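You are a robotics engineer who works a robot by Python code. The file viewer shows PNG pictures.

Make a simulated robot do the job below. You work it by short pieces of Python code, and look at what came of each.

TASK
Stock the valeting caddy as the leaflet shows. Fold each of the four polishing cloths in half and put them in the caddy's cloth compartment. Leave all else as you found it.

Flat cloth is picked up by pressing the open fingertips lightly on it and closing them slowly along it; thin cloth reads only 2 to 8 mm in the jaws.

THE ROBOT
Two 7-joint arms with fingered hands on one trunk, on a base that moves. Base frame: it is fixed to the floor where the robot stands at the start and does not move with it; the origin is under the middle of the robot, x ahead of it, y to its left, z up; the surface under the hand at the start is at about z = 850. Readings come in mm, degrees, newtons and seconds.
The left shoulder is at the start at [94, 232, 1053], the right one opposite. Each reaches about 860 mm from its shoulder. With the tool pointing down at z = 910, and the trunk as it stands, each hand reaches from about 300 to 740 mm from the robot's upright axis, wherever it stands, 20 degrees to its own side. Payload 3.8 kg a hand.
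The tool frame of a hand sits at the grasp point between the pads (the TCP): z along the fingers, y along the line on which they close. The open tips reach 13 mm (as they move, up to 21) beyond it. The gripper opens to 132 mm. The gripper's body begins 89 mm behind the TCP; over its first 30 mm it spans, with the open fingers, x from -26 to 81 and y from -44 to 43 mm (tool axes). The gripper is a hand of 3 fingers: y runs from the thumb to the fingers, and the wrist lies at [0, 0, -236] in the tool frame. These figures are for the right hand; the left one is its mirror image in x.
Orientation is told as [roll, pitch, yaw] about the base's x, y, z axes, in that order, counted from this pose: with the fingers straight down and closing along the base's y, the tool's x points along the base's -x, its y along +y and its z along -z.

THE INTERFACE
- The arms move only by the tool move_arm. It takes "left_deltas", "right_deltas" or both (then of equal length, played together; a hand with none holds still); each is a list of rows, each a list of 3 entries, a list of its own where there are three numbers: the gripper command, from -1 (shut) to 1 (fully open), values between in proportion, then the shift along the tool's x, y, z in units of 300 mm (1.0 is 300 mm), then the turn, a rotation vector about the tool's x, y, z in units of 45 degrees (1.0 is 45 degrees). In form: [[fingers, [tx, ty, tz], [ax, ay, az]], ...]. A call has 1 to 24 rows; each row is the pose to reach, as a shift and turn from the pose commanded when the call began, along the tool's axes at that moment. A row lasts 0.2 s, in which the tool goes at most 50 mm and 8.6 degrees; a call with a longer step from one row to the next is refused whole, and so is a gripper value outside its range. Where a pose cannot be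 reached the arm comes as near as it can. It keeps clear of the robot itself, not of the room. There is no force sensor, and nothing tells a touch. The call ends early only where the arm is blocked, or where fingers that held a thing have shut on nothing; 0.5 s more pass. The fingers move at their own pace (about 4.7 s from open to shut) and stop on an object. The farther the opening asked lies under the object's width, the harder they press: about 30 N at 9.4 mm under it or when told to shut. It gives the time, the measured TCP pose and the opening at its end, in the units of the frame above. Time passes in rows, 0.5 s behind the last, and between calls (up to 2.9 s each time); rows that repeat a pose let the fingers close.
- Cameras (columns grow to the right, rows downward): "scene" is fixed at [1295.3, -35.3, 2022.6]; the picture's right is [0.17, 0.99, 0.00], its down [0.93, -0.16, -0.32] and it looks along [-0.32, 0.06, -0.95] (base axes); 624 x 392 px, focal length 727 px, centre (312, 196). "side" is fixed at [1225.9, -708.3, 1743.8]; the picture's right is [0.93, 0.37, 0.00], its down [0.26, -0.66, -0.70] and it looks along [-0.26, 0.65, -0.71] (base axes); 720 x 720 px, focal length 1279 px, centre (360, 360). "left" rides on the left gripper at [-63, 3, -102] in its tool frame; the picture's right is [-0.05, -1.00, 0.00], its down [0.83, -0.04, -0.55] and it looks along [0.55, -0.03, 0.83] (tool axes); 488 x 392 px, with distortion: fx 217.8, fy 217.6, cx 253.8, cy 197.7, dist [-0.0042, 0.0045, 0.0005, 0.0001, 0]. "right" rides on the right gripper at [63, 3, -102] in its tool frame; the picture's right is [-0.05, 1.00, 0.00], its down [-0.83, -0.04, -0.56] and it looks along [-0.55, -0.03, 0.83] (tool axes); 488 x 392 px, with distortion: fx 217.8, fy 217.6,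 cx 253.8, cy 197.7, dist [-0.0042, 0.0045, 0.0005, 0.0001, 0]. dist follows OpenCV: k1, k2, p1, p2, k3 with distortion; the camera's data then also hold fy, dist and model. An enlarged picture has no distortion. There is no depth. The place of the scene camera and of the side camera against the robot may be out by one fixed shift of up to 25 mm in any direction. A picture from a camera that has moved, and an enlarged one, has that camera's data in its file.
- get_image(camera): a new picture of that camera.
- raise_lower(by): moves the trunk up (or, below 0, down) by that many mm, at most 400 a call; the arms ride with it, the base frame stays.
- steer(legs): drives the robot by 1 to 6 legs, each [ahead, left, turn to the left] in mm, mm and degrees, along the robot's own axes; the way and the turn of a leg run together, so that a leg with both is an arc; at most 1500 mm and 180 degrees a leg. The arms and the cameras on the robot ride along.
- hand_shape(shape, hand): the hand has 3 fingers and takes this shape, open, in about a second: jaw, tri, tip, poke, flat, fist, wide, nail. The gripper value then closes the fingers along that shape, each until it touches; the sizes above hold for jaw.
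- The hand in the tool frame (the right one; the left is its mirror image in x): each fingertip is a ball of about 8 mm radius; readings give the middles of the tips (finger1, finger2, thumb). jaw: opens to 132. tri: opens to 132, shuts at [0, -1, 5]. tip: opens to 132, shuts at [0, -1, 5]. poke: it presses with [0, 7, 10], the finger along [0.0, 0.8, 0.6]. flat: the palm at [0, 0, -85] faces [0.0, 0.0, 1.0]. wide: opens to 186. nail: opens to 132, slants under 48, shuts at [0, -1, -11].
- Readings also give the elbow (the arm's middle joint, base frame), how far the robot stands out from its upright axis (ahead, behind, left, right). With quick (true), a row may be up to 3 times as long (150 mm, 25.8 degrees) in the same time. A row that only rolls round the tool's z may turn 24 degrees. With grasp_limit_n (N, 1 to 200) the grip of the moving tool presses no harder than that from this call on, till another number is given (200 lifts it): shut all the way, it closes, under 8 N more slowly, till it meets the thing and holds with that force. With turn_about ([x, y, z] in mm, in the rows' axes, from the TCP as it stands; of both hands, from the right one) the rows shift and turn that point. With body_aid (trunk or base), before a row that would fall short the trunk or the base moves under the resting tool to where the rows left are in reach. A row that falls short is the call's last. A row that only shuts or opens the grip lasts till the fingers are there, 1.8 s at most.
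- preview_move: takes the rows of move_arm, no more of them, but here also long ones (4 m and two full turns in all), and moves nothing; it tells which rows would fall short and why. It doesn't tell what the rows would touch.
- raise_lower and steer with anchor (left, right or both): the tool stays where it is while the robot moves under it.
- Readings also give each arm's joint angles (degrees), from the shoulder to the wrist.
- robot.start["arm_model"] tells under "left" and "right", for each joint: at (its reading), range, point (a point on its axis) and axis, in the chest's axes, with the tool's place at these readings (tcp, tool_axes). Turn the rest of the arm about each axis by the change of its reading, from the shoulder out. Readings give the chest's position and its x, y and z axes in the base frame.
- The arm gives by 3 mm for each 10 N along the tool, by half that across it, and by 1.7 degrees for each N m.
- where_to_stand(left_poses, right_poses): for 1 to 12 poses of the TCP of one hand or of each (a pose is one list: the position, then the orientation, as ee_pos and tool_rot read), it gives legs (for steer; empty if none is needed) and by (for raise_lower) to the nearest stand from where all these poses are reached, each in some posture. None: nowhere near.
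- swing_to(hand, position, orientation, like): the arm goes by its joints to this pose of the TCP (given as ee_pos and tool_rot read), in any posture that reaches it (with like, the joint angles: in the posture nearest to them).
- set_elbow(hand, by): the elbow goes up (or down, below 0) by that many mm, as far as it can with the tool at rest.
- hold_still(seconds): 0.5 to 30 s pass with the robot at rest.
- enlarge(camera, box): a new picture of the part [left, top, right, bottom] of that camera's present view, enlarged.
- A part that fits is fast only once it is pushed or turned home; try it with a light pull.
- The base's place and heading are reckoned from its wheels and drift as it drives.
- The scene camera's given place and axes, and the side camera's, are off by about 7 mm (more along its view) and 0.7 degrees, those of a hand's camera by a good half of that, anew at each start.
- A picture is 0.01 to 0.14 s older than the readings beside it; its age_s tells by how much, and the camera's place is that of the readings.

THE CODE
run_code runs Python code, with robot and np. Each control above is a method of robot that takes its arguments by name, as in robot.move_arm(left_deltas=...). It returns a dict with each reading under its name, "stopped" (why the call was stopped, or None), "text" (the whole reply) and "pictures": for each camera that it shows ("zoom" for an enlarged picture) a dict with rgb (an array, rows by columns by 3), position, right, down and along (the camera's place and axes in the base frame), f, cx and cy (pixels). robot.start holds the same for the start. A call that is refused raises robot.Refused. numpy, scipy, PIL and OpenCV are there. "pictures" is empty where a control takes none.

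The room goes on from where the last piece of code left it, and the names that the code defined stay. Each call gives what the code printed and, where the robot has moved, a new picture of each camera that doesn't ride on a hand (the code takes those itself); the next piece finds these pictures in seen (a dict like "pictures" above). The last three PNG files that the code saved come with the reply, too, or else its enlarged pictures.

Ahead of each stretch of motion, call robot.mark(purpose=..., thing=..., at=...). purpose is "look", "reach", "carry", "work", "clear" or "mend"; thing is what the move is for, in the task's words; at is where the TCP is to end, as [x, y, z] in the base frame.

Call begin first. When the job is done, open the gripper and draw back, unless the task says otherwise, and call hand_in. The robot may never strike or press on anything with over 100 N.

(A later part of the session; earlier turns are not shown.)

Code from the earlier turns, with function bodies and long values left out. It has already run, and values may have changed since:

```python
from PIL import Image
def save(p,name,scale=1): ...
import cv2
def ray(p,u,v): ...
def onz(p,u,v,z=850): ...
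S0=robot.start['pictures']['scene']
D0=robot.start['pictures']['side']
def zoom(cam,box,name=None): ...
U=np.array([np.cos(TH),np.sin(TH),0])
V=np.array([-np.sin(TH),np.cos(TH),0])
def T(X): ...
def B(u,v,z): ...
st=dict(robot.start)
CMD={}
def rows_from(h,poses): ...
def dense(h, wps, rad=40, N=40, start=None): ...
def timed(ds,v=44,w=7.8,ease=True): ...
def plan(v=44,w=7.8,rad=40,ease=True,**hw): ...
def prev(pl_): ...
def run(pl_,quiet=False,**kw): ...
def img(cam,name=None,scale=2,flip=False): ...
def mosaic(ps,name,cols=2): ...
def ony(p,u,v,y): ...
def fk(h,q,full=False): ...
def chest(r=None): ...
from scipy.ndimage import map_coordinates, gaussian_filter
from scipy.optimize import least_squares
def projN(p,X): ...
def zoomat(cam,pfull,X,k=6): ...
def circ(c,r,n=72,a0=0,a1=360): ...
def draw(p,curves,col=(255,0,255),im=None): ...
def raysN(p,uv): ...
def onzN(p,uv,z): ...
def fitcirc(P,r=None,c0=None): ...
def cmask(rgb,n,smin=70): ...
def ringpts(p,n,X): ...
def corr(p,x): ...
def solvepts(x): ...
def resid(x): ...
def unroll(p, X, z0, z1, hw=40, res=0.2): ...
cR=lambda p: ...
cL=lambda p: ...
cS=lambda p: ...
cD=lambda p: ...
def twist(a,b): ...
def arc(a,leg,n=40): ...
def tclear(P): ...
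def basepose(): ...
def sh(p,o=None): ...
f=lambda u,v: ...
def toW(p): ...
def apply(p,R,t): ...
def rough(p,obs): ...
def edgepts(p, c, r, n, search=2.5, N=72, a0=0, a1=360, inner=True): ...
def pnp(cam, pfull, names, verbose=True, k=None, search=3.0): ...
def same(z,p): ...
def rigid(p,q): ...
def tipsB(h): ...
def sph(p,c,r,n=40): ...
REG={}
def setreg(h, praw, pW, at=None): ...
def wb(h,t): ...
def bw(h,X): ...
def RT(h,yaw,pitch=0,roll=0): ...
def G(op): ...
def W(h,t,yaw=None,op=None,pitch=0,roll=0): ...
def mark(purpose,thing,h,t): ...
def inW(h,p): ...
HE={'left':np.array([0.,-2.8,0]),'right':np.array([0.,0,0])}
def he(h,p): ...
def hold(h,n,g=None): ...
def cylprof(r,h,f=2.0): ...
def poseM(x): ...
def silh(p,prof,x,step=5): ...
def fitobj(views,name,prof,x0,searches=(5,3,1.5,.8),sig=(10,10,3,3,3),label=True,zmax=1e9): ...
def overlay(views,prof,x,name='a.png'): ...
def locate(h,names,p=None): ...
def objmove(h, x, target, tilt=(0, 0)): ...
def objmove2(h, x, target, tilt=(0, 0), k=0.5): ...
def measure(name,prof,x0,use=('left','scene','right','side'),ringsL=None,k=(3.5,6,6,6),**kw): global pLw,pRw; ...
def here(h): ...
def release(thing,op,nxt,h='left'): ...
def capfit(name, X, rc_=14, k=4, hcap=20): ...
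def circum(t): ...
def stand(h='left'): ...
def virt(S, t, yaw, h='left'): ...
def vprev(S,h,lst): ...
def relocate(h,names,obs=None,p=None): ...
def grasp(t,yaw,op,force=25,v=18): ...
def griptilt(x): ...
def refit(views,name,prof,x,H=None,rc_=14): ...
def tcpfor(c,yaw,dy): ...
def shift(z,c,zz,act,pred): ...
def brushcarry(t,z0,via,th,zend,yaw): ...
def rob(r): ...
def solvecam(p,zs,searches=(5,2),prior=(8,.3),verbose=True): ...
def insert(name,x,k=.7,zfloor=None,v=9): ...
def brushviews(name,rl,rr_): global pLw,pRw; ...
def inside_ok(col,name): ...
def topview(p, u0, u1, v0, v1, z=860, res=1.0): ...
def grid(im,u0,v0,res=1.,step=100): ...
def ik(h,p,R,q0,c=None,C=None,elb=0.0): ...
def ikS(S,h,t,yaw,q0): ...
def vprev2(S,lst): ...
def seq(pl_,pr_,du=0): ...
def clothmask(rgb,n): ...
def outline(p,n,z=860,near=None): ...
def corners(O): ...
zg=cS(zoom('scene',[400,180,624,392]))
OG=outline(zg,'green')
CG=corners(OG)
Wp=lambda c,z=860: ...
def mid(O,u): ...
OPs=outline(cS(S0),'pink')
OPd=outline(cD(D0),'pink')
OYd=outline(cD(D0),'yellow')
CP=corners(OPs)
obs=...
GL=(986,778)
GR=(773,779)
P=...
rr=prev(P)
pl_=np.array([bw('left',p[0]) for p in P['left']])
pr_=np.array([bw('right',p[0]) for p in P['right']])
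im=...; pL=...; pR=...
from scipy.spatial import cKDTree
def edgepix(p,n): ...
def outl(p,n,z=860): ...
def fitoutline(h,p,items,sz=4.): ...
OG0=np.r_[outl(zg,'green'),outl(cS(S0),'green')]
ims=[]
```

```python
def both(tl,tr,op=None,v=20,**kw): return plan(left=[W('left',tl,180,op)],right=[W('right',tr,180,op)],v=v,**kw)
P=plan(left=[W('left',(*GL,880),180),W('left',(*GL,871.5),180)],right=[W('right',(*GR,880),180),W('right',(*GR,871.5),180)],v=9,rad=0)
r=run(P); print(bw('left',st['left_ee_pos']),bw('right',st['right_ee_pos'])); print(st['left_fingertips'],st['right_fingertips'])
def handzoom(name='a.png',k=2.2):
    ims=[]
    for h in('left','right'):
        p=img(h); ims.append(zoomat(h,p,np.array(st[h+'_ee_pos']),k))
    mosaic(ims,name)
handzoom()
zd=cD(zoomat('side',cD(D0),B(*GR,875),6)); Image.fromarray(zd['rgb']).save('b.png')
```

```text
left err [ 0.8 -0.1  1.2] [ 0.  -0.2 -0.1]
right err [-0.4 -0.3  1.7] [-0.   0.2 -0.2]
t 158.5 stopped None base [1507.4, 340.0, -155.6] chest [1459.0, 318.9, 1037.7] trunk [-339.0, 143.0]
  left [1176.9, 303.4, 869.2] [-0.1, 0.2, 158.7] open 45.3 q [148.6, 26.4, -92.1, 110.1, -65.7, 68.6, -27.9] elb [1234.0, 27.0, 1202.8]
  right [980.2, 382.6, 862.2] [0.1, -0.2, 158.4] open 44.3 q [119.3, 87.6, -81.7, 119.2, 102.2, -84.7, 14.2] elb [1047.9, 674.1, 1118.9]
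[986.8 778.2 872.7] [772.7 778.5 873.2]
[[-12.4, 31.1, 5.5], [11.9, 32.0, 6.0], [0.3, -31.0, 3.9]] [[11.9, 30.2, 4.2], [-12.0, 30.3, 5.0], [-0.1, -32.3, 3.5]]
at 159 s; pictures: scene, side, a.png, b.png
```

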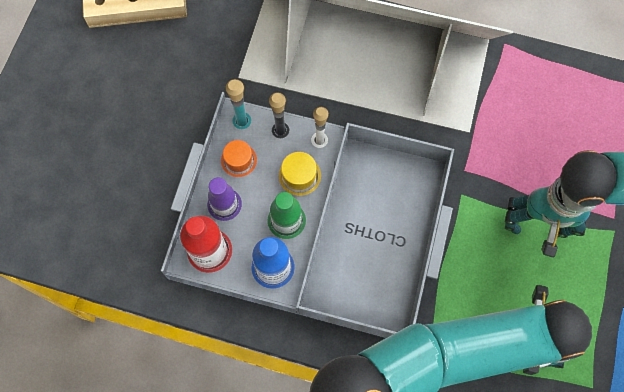

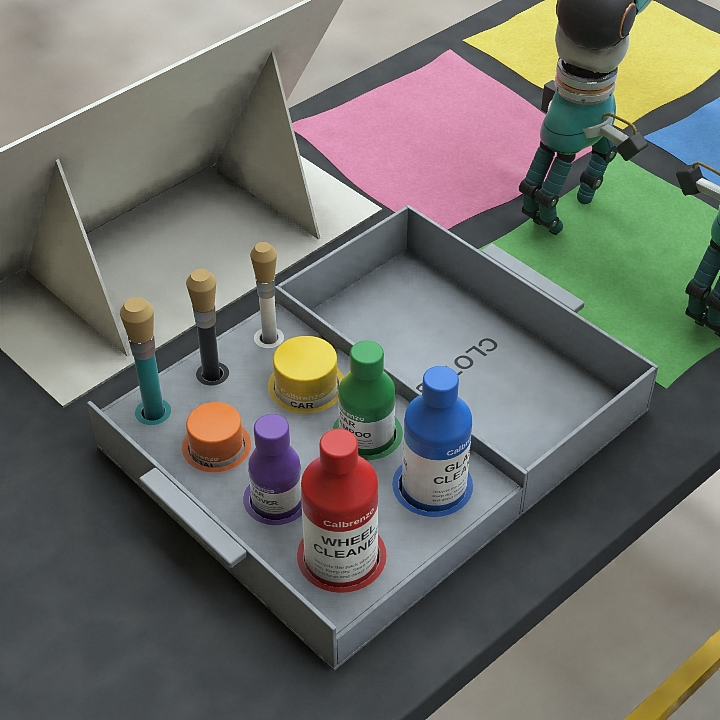

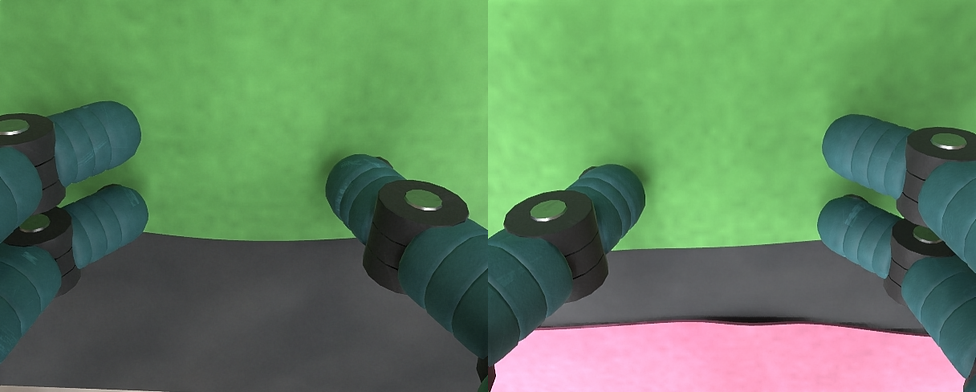

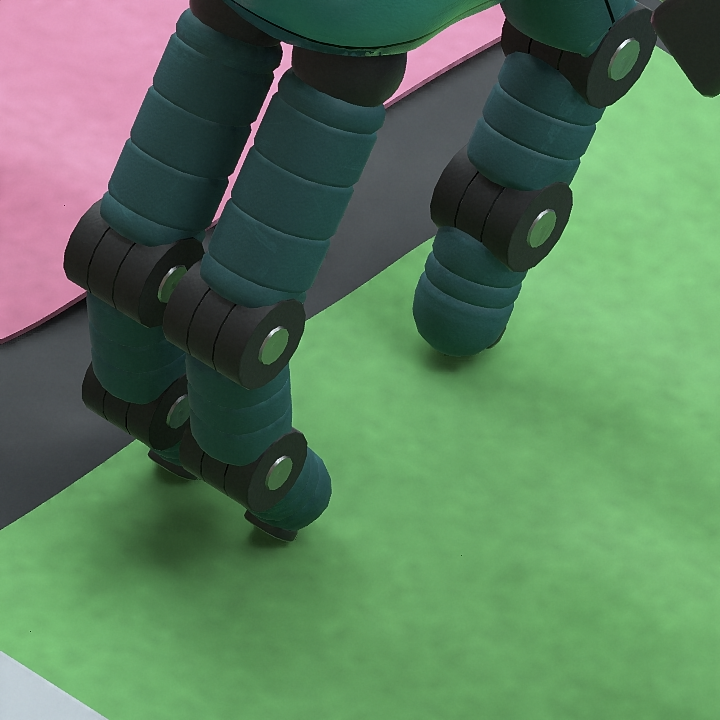

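```python
robot.mark(purpose='work',thing='fold the green polishing cloth',at=wb('left',(*GL,1010)).round(1).tolist())
def ramp(ops,tl,tr,roll=.8):
    return {h:[(wb(h,t),RT(h,180,0,roll),G(o)) for o in ops] for h,t in(('left',tl),('right',tr))}
r=run(ramp([45,41,37,33,29,25],(*GL,871.2),(*GR,871.5)),grasp_limit_n=20); print(st['left_fingertips'],st['right_fingertips'])
def handviews(name='a.png',O=None):
    ims=[]
    for h in('left','right'):
        p=img(h); q=inW(h,he(h,p)); im=p['rgb'] if O is None else draw(q,[np.array([Wp(c) for c in O[::6]])],(255,0,0)); ims.append(cv2.resize(im,None,fx=1.5,fy=1.5))
    mosaic(ims,name)
handviews('a.png',OG)
zd=cD(zoomat('side',cD(D0),B(*GR,875)+40*U,4)); Image.fromarray(zd['rgb']).save('b.png')
```

```text
STOPPED time_s: 161.6
left_ee_pos: [1177.2, 303.5, 868.1]
left_tool_rot: [0.7, 0.1, 158.7]
left_opening: 25.4
left_shape: jaw
left_fingertips: [[-12.0, 18.7, 5.0], [11.6, 20.0, 5.3], [-0.3, -22.7, 4.1]]
left_joint angles: [149.1, 25.9, -92.3, 110.1, -66.0, 68.8, -27.3]
left_elbow: [1234.0, 30.0, 1204.0]
right_ee_pos: [981.2, 384.2, 862.4]
right_tool_rot: [0.7, -0.1, 158.3]
right_opening: 27.0
right_shape: jaw
right_fingertips: [[13.1, 23.1, 6.9], [-11.6, 22.0, 5.9], [-0.6, -23.5, 4.3]]
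right_joint angles: [119.1, 88.3, -81.5, 119.8, 102.3, -84.2, 14.1]
right_elbow: [1050.0, 677.1, 1118.9]
left joints allow a turn about the tool's z of: [150.0, -210.0]
right joints allow a turn about the tool's z of: [160.0, -180.0]
trunk travel left (down, up): [-338.0, 143.0]
robot x, y, heading: [1507.4, 340.0, -155.6]
stands out: [510.0, 280.0, 300.0, 570.0]
chest position: [1459.0, 319.1, 1037.6]
chest axes: [[-0.7871, -0.3618, -0.4996], [0.4177, -0.9086, 0.0001], [-0.454, -0.2086, 0.8662]]
stopped in row 6 (left hand): the held thing left the tool; the commanded pose is now the measured one
left err [0. 0. 0.] [0. 0. 0.]
right err [0. 0. 0.] [0. 0. 0.]
t 161.6 stopped stopped in row 6 (left hand): the held thing left the tool; the commanded pose is now the measured one base [1507.4, 340.0, -155.6] chest [1459.0, 319.1, 1037.6] trunk [-338.0, 143.0]
  left [1177.2, 303.5, 868.1] [0.7, 0.1, 158.7] open 25.4 q [149.1, 25.9, -92.3, 110.1, -66.0, 68.8, -27.3] elb [1234.0, 30.0, 1204.0]
  right [981.2, 384.2, 862.4] [0.7, -0.1, 158.3] open 27.0 q [119.1, 88.3, -81.5, 119.8, 102.3, -84.2, 14.1] elb [1050.0, 677.1, 1118.9]
[[-12.0, 18.7, 5.0], [11.6, 20.0, 5.3], [-0.3, -22.7, 4.1]] [[13.1, 23.1, 6.9], [-11.6, 22.0, 5.9], [-0.6, -23.5, 4.3]]
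at 162 s; pictures: scene, side, a.png, b.png
```

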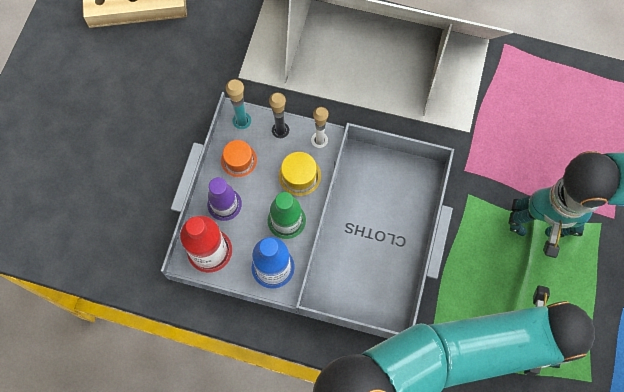

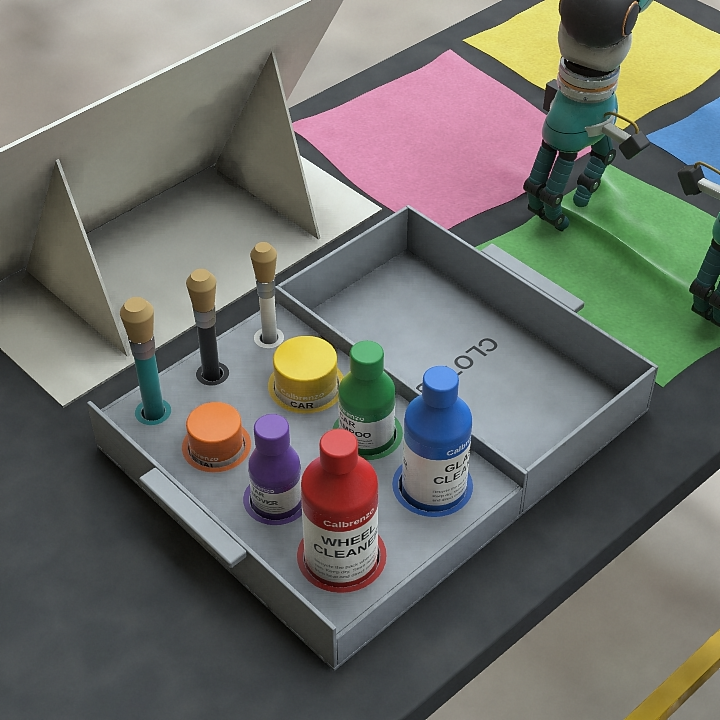

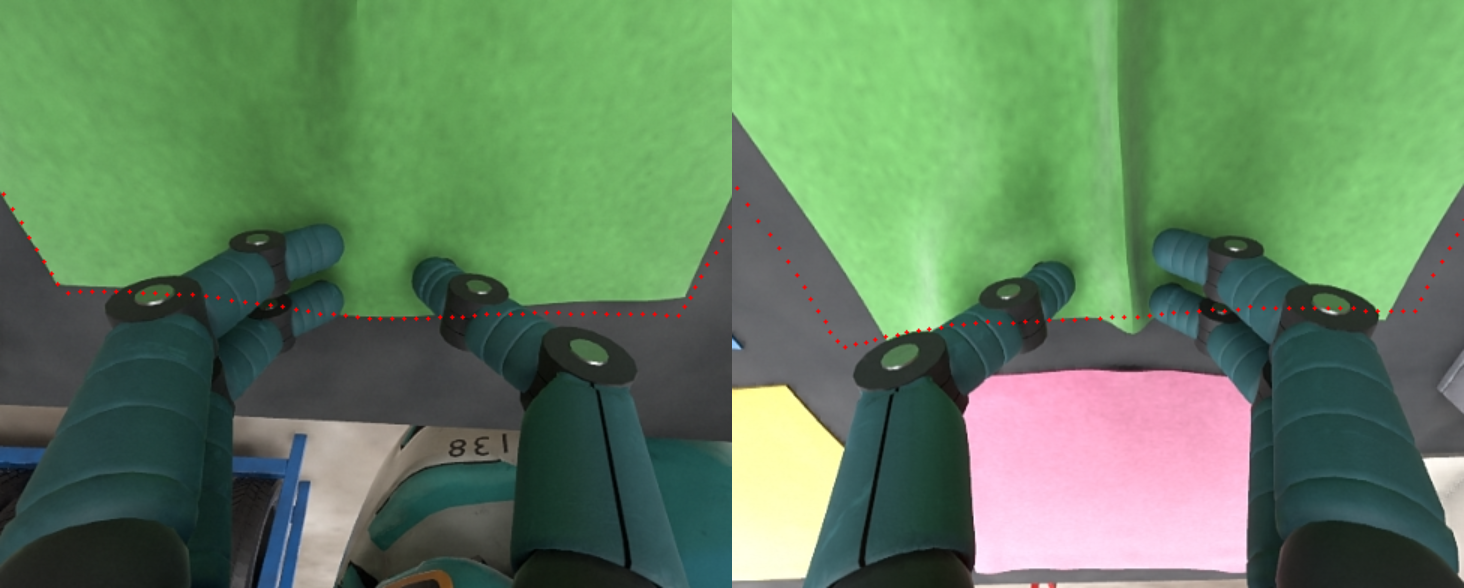

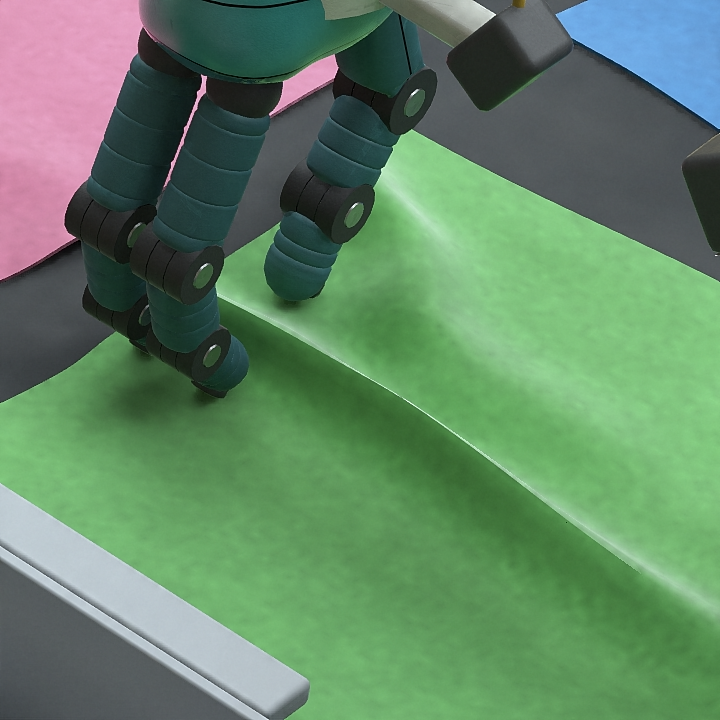

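```python
print(bw('left',st['left_ee_pos']),bw('right',st['right_ee_pos']),CMD['left'][2],CMD['right'][2])
zg2=cS(zoom('scene',[400,180,624,392])); pL=img('left'); pR=img('right')
ims=[]
for p in (zg2,inW('left',he('left',pL)),inW('right',he('right',pR))):
    im=grid(topview(p,710,1040,620,940,res=.7),710,620,.7,50)
    for u,v in OG[::4]: cv2.circle(im,(int((v-620)/.7),int((u-710)/.7)),1,(255,0,0),-1)
    ims.append(im)
mosaic(ims,'a.png',3); handzoom('b.png',2.5)
Image.fromarray(zoom('side',[560,200,720,360])['rgb']).save('c.png')
```

```text
[987.  778.4 871.6] [773.  780.4 873.4] -0.6212121212121212 -0.6212121212121212
at 162 s; pictures: a.png, b.png, c.png
```

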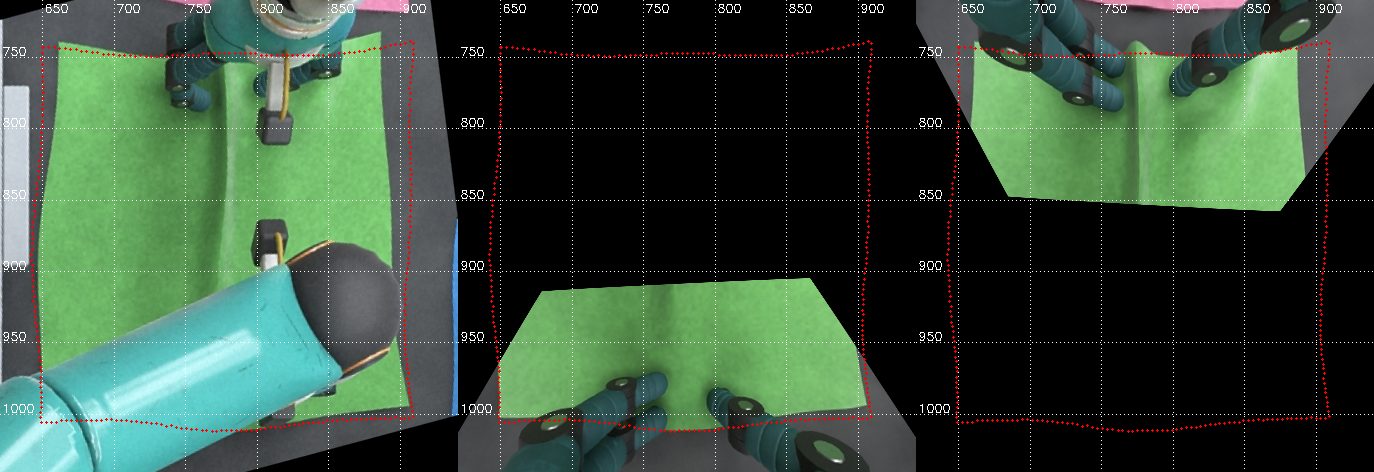

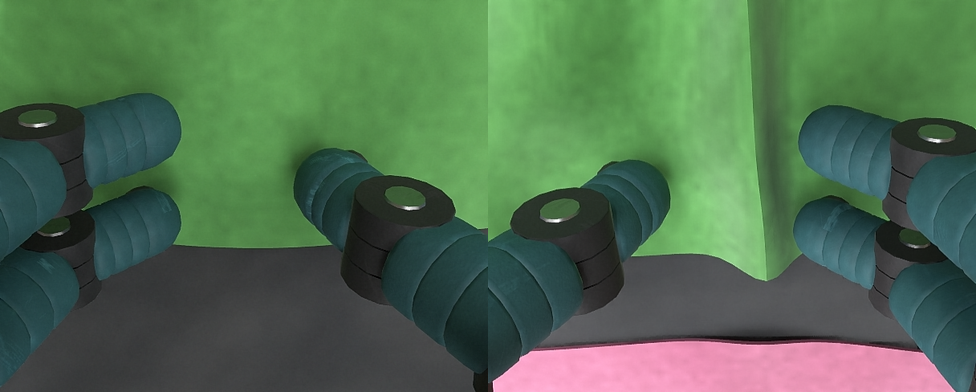

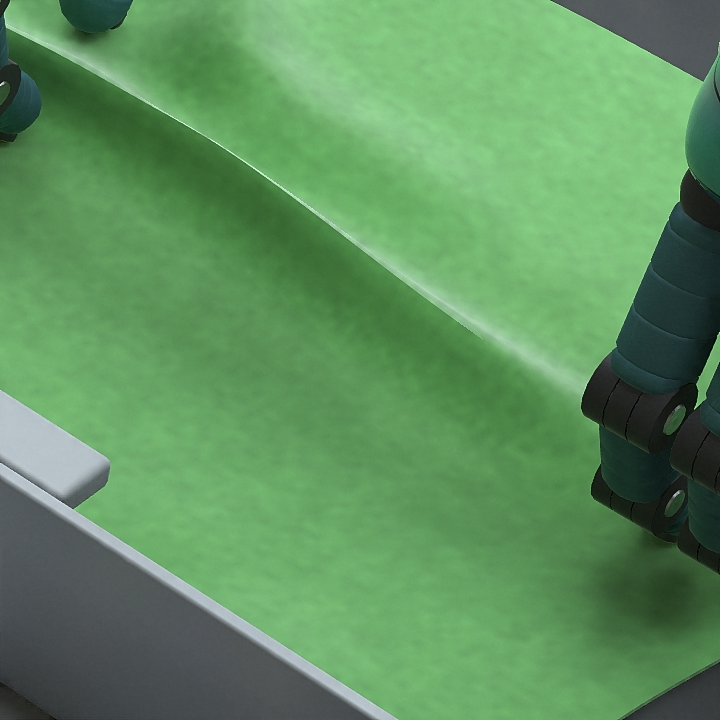

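```python
robot.mark(purpose='mend',thing='green polishing cloth',at=wb('left',(986,776,869)).round(1).tolist())
GL=(986,776); GR=(773,780)
RL=RT('left',180,0,.8); RR_=RT('right',180,0,.8)
Pl=[(wb('left',(*GL,875)),RL,G(25)),(wb('left',(*GL,876)),RL,G(46)),(wb('left',(*GL,876)),RL,G(46)),(wb('left',(*GL,872)),RL,G(46)),(wb('left',(*GL,868.8)),RL,G(46))]
r=run({'left':Pl}); print(bw('left',st['left_ee_pos']),st['left_fingertips'])
Pl=[(wb('left',(*GL,868.8)),RL,G(o)) for o in (42,38,34,30,26)]
if not r['stopped']:
    r=run({'left':Pl}); print(bw('left',st['left_ee_pos']),st['left_fingertips'])
def clothtop(O,box=(710,1040,620,940),name='a.png',res=.7,scene=True):
    ps=[cS(zoom('scene',[400,180,624,392]))] if scene else []
    ps+=[inW(h,he(h,img(h))) for h in('left','right')]; ims=[]
    for p in ps:
        im=grid(topview(p,*box,res=res),box[0],box[2],res,50)
        for u,v in O[::4]: cv2.circle(im,(int((v-box[2])/res),int((u-box[0])/res)),1,(255,0,0),-1)
        ims.append(im)
    mosaic(ims,name,3)
clothtop(OG); handzoom('b.png',2.5)
```

```text
left err [-0.7 -0.3  2.6] [-0.1  0.   0. ]
t 162.9 stopped None base [1507.4, 340.0, -155.6] chest [1459.1, 318.9, 1037.6] trunk [-338.0, 143.0]
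  left [1174.7, 301.3, 867.9] [0.9, 0.0, 158.8] open 45.9 q [148.9, 26.1, -92.4, 110.0, -66.3, 69.0, -27.6] elb [1234.0, 29.0, 1203.0]
  right [980.9, 383.1, 862.3] [0.8, -0.1, 158.3] open 25.7 q [119.1, 88.2, -81.5, 119.8, 102.2, -84.1, 14.1] elb [1050.0, 677.1, 1118.9]
[985.5 775.5 871.4] [[-12.5, 31.1, 4.3], [12.3, 31.6, 6.3], [-0.2, -32.5, 4.2]]
left err [-0.2  0.3  2.3] [-0.   0.  -0.1]
t 164.6 stopped None base [1507.4, 340.0, -155.6] chest [1459.0, 318.9, 1037.6] trunk [-338.0, 143.0]
  left [1175.2, 301.9, 867.6] [0.8, 0.0, 158.7] open 25.4 q [148.9, 26.0, -92.4, 110.0, -66.3, 69.0, -27.6] elb [1234.0, 29.0, 1203.0]
  right [981.0, 383.3, 862.1] [0.7, -0.1, 158.3] open 25.7 q [119.1, 88.2, -81.5, 119.8, 102.2, -84.1, 14.1] elb [1050.0, 677.1, 1118.9]
[985.7 776.2 871.1] [[-12.9, 20.4, 5.1], [12.3, 20.5, 4.4], [-0.1, -20.9, 4.1]]
at 165 s; pictures: scene, side, a.png, b.png
```

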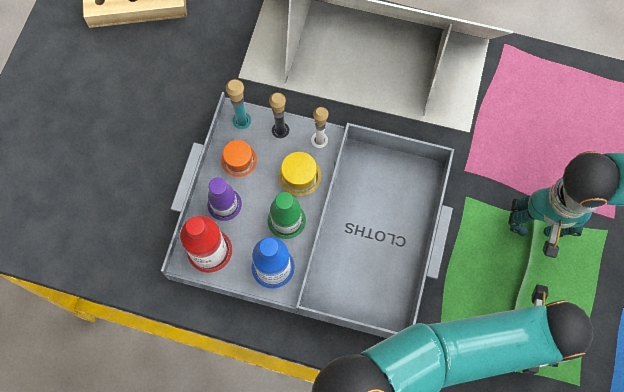

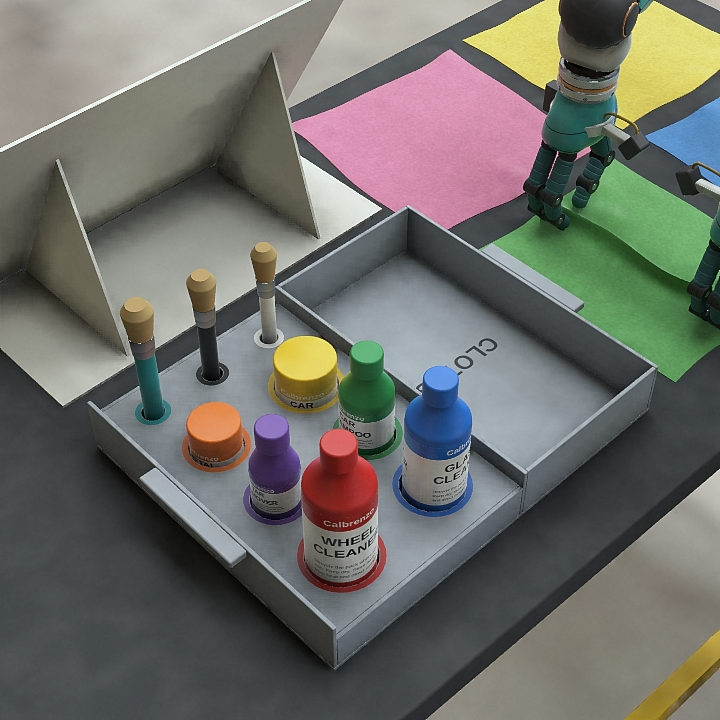

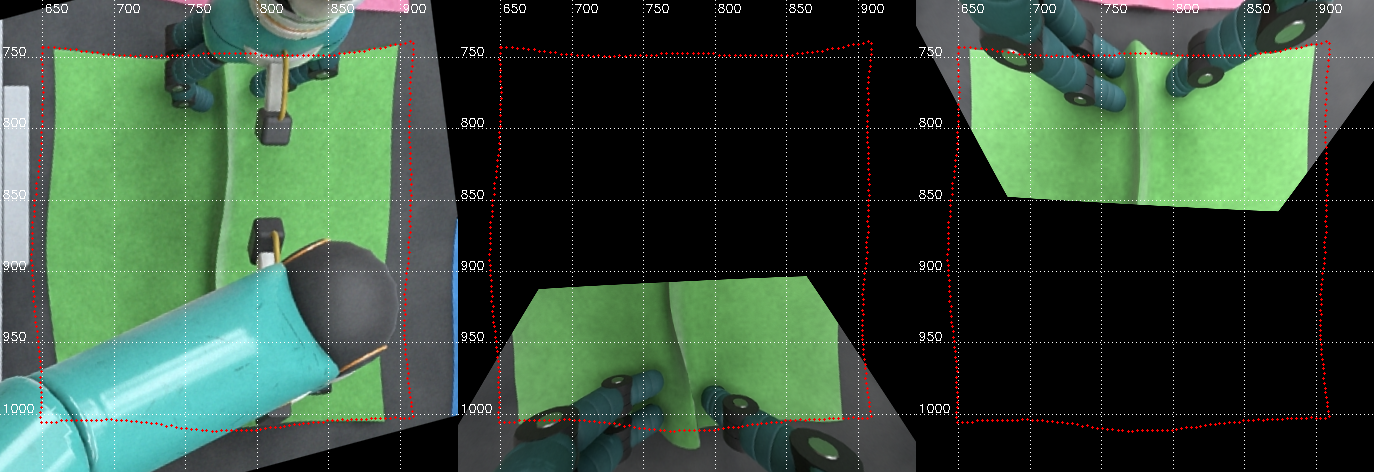

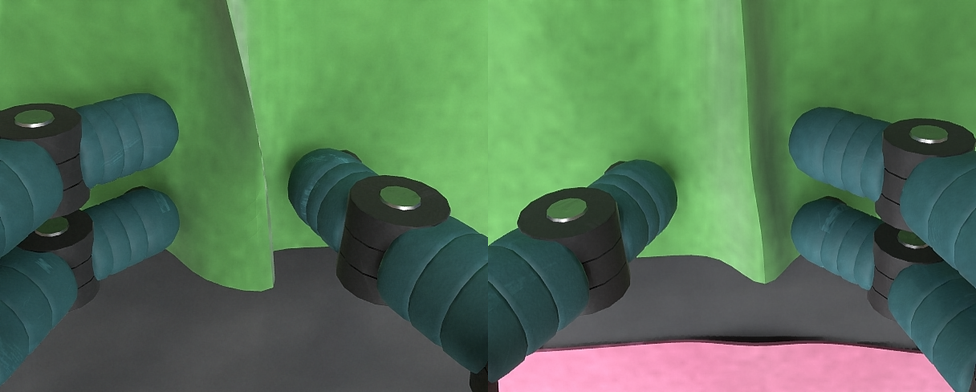

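```python
robot.mark(purpose='work',thing='fold the green polishing cloth',at=wb('left',(*GL,1010)).round(1).tolist())
ops=(26,22,18,14,0,0)
P={'left':[(wb('left',(*GL,869.0)),RL,G(o)) for o in ops],'right':[(wb('right',(*GR,871.2)),RR_,G(o)) for o in ops]}
r=run(P,grasp_limit_n=20); print(st['left_fingertips'],st['right_fingertips'])
clothtop(OG); handzoom('b.png',2.5)
```

```text
left err [-0.6 -0.4  1.4] [-0.  -0.1 -0.1]
right err [-0.  -1.9  0.1] [ 0.   0.1 -0.2]
t 166.6 stopped None base [1507.4, 340.0, -155.6] chest [1458.9, 318.7, 1037.6] trunk [-338.0, 143.0]
  left [1174.8, 301.2, 866.9] [0.8, 0.1, 158.7] open 11.8 q [148.7, 26.0, -92.5, 110.0, -66.3, 68.9, -27.6] elb [1233.8, 29.1, 1202.2]
  right [981.0, 382.0, 860.3] [0.8, -0.1, 158.4] open 10.5 q [118.9, 88.0, -81.6, 119.8, 102.0, -83.9, 14.2] elb [1049.0, 676.0, 1118.0]
[[-12.2, 9.4, 2.9], [11.7, 10.0, 3.4], [-0.5, -6.5, -0.4]] [[11.3, 9.2, 3.2], [-12.0, 10.4, 3.2], [0.0, -6.7, 0.3]]
at 167 s; pictures: scene, side, a.png, b.png
```

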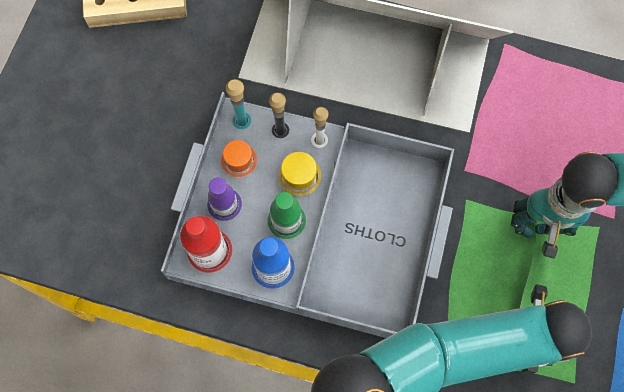

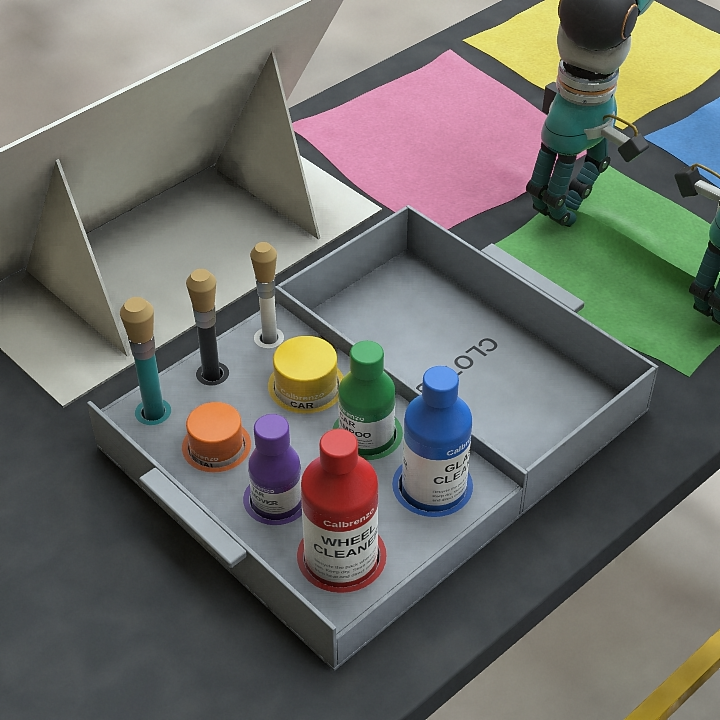

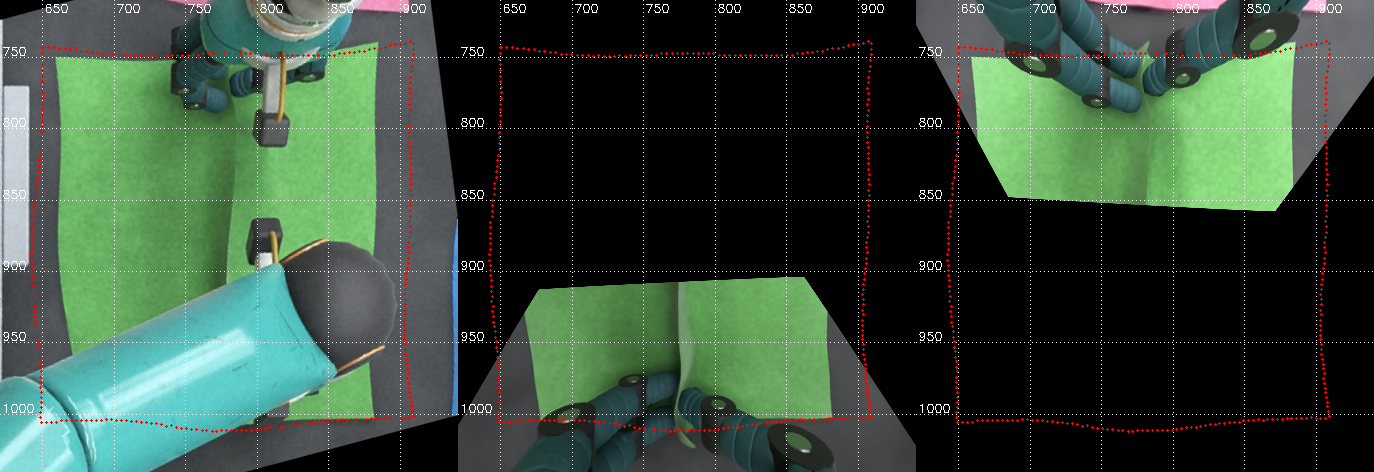

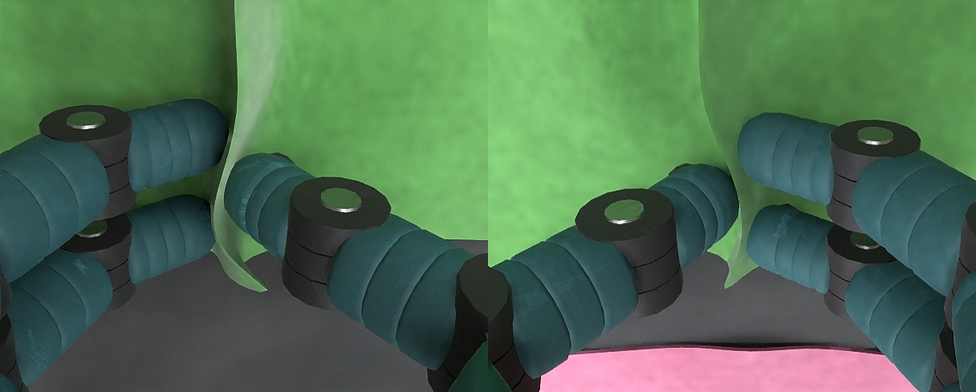

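```python
P1=plan(left=[W('left',(*GL,890),180)],right=[W('right',(*GR,891),180)],v=8,ease=False)
P2=dict(zip(('left','right'),timed([dense('left',[W('left',(GL[0],778,1030),180)],start=P1['left'][-1]),dense('right',[W('right',(GR[0],778,1030),180)],start=P1['right'][-1])],v=20)))
r=run({h:P1[h]+P2[h] for h in P1}); print(st['left_fingertips'],st['right_fingertips'])
handviews('a.png')
Image.fromarray(zoom('side',[460,40,720,340])['rgb']).save('b.png')
```

```text
left err [-0.1 -0.3 -0. ] [-0.3  0.1 -0.1]
right err [-0.4 -1.3 -0.8] [-0.   0.2  0.2]
t 169.5 stopped None base [1507.4, 340.0, -155.6] chest [1458.4, 318.7, 1037.1] trunk [-338.0, 143.0]
  left [1176.0, 303.2, 1026.5] [0.3, 0.0, 158.7] open 6.2 q [155.4, 31.0, -76.1, 98.0, -53.7, 89.9, -34.0] elb [1264.9, 18.9, 1246.9]
  right [979.9, 380.7, 1018.2] [0.1, -0.2, 158.8] open 8.1 q [135.2, 85.3, -74.1, 107.1, 115.6, -105.1, 11.6] elb [1054.0, 656.9, 1163.9]
[[-12.0, 9.1, 4.1], [12.1, 8.5, 3.9], [0.6, -6.8, 1.8]] [[10.6, 7.5, 2.8], [-12.3, 7.0, 3.2], [0.0, -5.3, 1.2]]
at 171 s; pictures: scene, side, a.png, b.png
```

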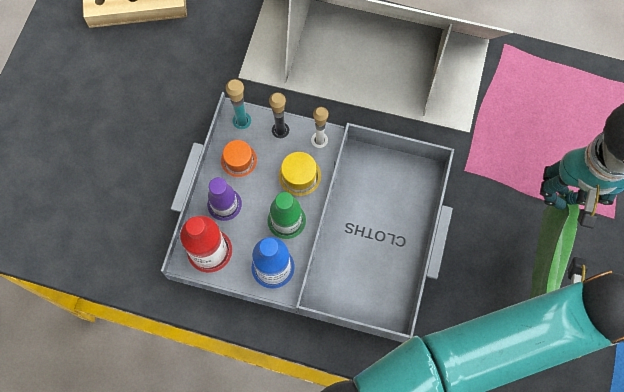

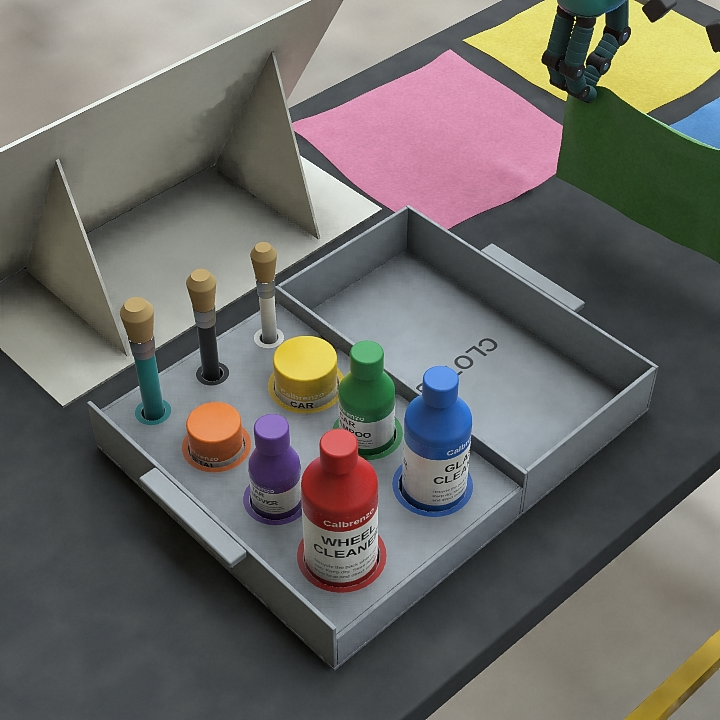

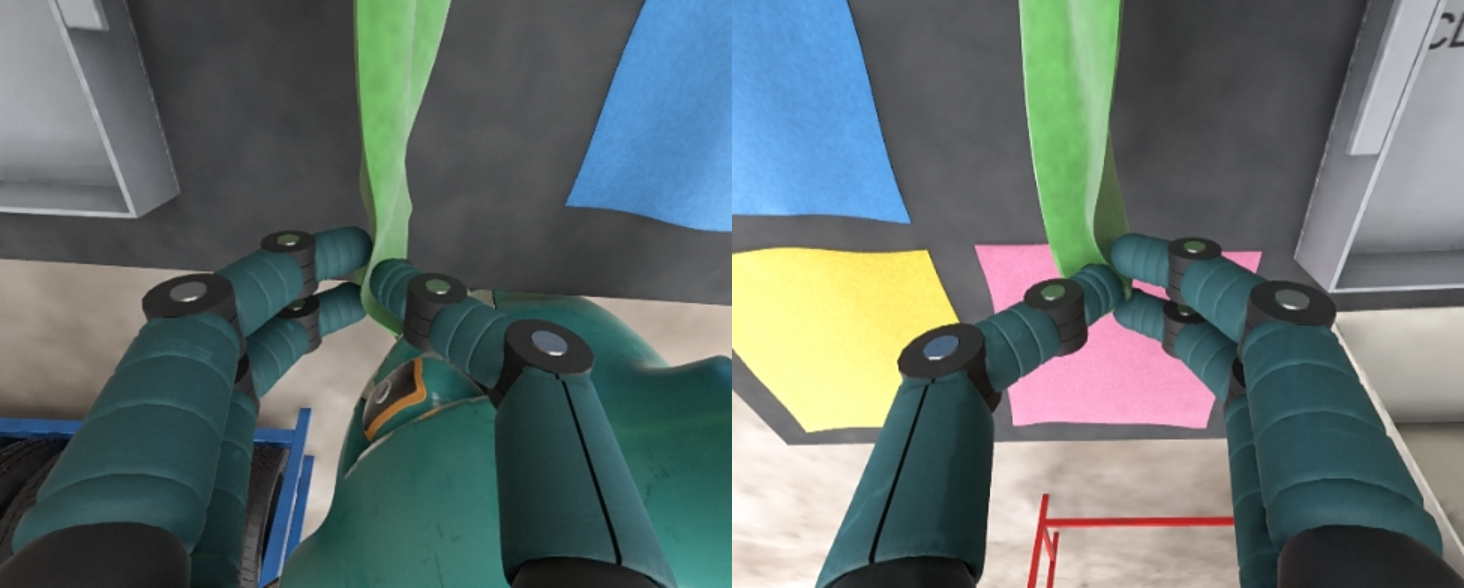

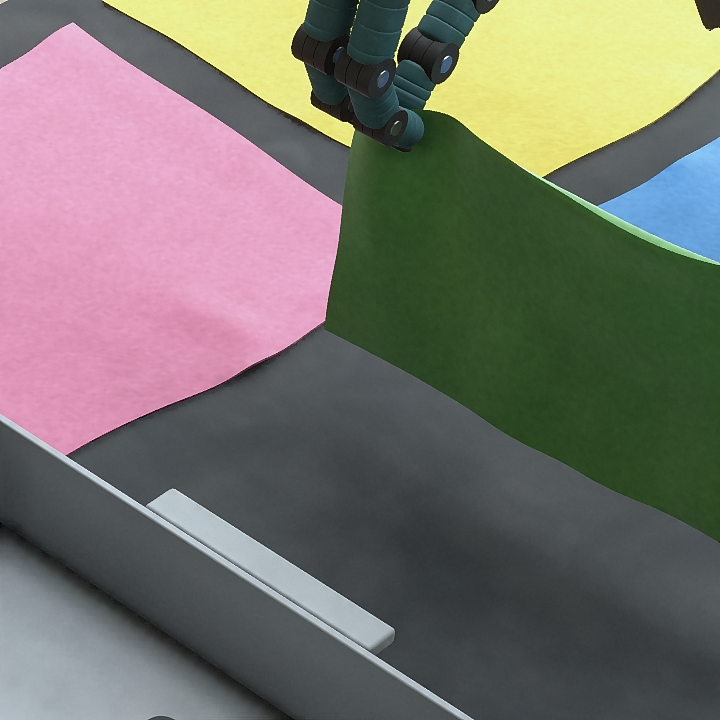

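```python
def onv(p,u,v,vv):
    o,d=ray(p,u,v); return T(o+d*(vv-o@V)/(d@V))
zb2=cD(zoom('side',[460,40,720,340]))
for vv in (765,775): print(vv,[onv(zb2,*a,vv) for a in [(325,329),(500,430),(718,540),(440,110),(600,215)]])
pL=img('left'); pR=img('right'); qL=inW('left',he('left',pL)); qR=inW('right',he('right',pR))
for zz in (905,915):
    print(zz,'right cam',[T(onz(qR,(a-732)/1.5,b/1.5,zz)) for a,b in [(1020,5),(1035,170),(1060,270),(1122,5),(1128,235)]])
    print(zz,'left cam',[T(onz(qL,a/1.5,b/1.5,zz)) for a,b in [(450,5),(410,150),(410,215),(354,5),(360,200)]])
zs3=cS(zoom('scene',[500,170,624,310])); save(zs3,'a.png',1.5)
mosaic([zoom('left',[170,0,340,240]),zoom('right',[160,0,330,240])],'b.png')
```

```text
765 [array([761.5, 765. , 912.9]), array([858.6, 765. , 913.1]), array([968.2, 765. , 920.8]), array([ 803.4,  765. , 1046.4]), array([ 884.8,  765. , 1037.1])]
775 [array([754.3, 775. , 903.6]), array([852.5, 775. , 903.8]), array([963.4, 775. , 911.6]), array([ 796.6,  775. , 1038.6]), array([ 879. ,  775. , 1029.2])]
905 right cam [array([869.4, 821. , 905. ]), array([787.9, 828.2, 905. ]), array([712.2, 822.2, 905. ]), array([866.8, 768.3, 905. ]), array([739. , 768.2, 905. ])]
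905 left cam [array([890.2, 810.9, 905. ]), array([961. , 797.1, 905. ]), array([1003.7,  801.3,  905. ]), array([892.6, 760.9, 905. ]), array([994.8, 765.6, 905. ])]
915 right cam [array([867.9, 819. , 915. ]), array([790. , 825.8, 915. ]), array([717.8, 820.1, 915. ]), array([865.4, 768.6, 915. ]), array([743.3, 768.5, 915. ])]
915 left cam [array([891.7, 809.4, 915. ]), array([959.3, 796.2, 915. ]), array([1000.2,  800.3,  915. ]), array([894. , 761.7, 915. ]), array([991.7, 766.1, 915. ])]
at 171 s; pictures: a.png, b.png
```

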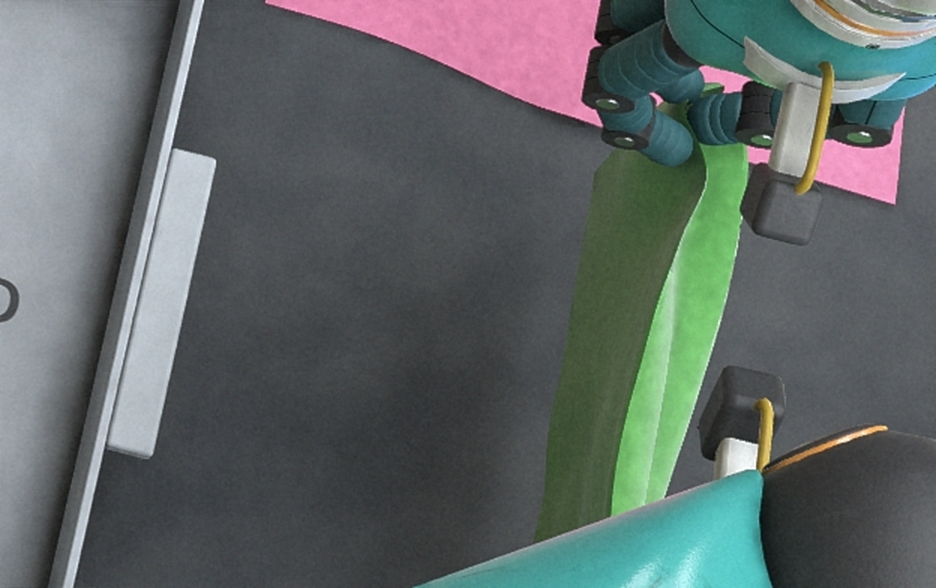

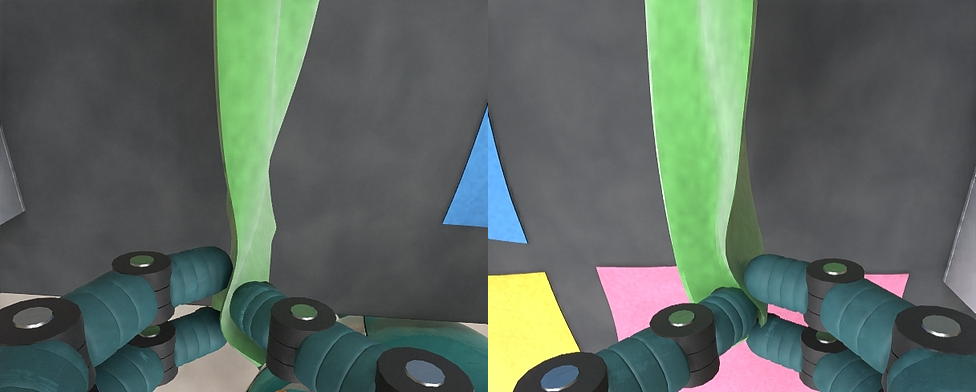

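```python
def laypath(ul,ur,zend,vend=491,roll=5):
    prof_=[(660,1008,0),(613,1004,0),(570,994,0),(538,962,1),(515,zend+36,3),(vend,zend,roll)]
    d={}
    for h,u in(('left',ul),('right',ur)):
        d[h]=[W(h,(u,v_,z_),180,None,0,ro) for v_,z_,ro in prof_]
    A=timed([dense(h,d[h][:1],0) for h in d],v=30,ease=False)
    Bp=timed([dense(h,d[h][1:],20,start=a[-1]) for h,a in zip(d,A)],v=17,ease=False)
    return {h:a+b for h,a,b in zip(d,A,Bp)}
P=laypath(957,744,893); rr=prev(P); print(np.array([bw('left',p[0]) for p in P['left']]))
if 'every row' in rr['text']:
    mark('carry','green polishing cloth','left',(957,491,893))
    r=run(P); print(st['left_fingertips'],st['right_fingertips'])
    handviews('a.png'); Image.fromarray(zoom('side',[270,170,670,520])['rgb']).save('b.png')
```

```text
18 rows; every row is in reach
left fingertips at the last pose, as now bent (base frame): [[1030.0, 42.0, 886.0], [1053.0, 33.0, 886.0], [1047.0, 53.0, 887.0]]
right fingertips at the last pose, as now bent (base frame): [[856.0, 112.0, 878.0], [834.0, 122.0, 878.0], [850.0, 129.0, 879.0]]
[[ 980.2  754.4 1025.6]
 [ 974.4  730.8 1021.2]
 [ 968.6  707.2 1016.8]
 [ 962.8  683.6 1012.4]
 [ 957.   660.  1008. ]
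 [ 957.   643.2 1006.6]
 [ 957.   626.5 1005.1]
 [ 957.   609.8 1002.7]
 [ 957.   593.3  999.4]
 [ 957.   577.2  994.5]
 [ 957.   562.8  985.9]
 [ 957.   550.5  974.5]
 [ 957.   539.2  962. ]
 [ 957.   528.8  948.7]
 [ 957.   519.2  934.9]
 [ 957.   509.7  921. ]
 [ 957.   500.3  907. ]
 [ 957.   491.   893. ]]
left err [-0.7 -0.7  0.1] [-0.1  0.1 -0.2]
right err [-0.7 -1.1 -1.4] [-0.1 -0.1  0.1]
t 175.4 stopped None base [1507.4, 340.0, -155.6] chest [1458.8, 318.5, 1037.6] trunk [-338.0, 143.0]
  left [1044.4, 45.8, 889.6] [5.1, -0.1, 158.6] open 6.2 q [132.5, 51.7, -88.2, 93.6, -77.5, 86.6, -66.8] elb [1285.0, -121.1, 1143.9]
  right [847.7, 124.4, 880.6] [5.1, 0.1, 158.7] open 7.8 q [125.6, 35.6, -81.1, 45.1, 99.7, -88.4, -7.0] elb [1020.9, 391.8, 1093.0]
[[-12.0, 9.1, 4.1], [12.1, 8.5, 3.9], [0.6, -6.8, 1.8]] [[11.9, 8.1, 3.1], [-12.3, 7.0, 3.2], [0.0, -5.3, 1.2]]
at 177 s; pictures: scene, side, a.png, b.png
```

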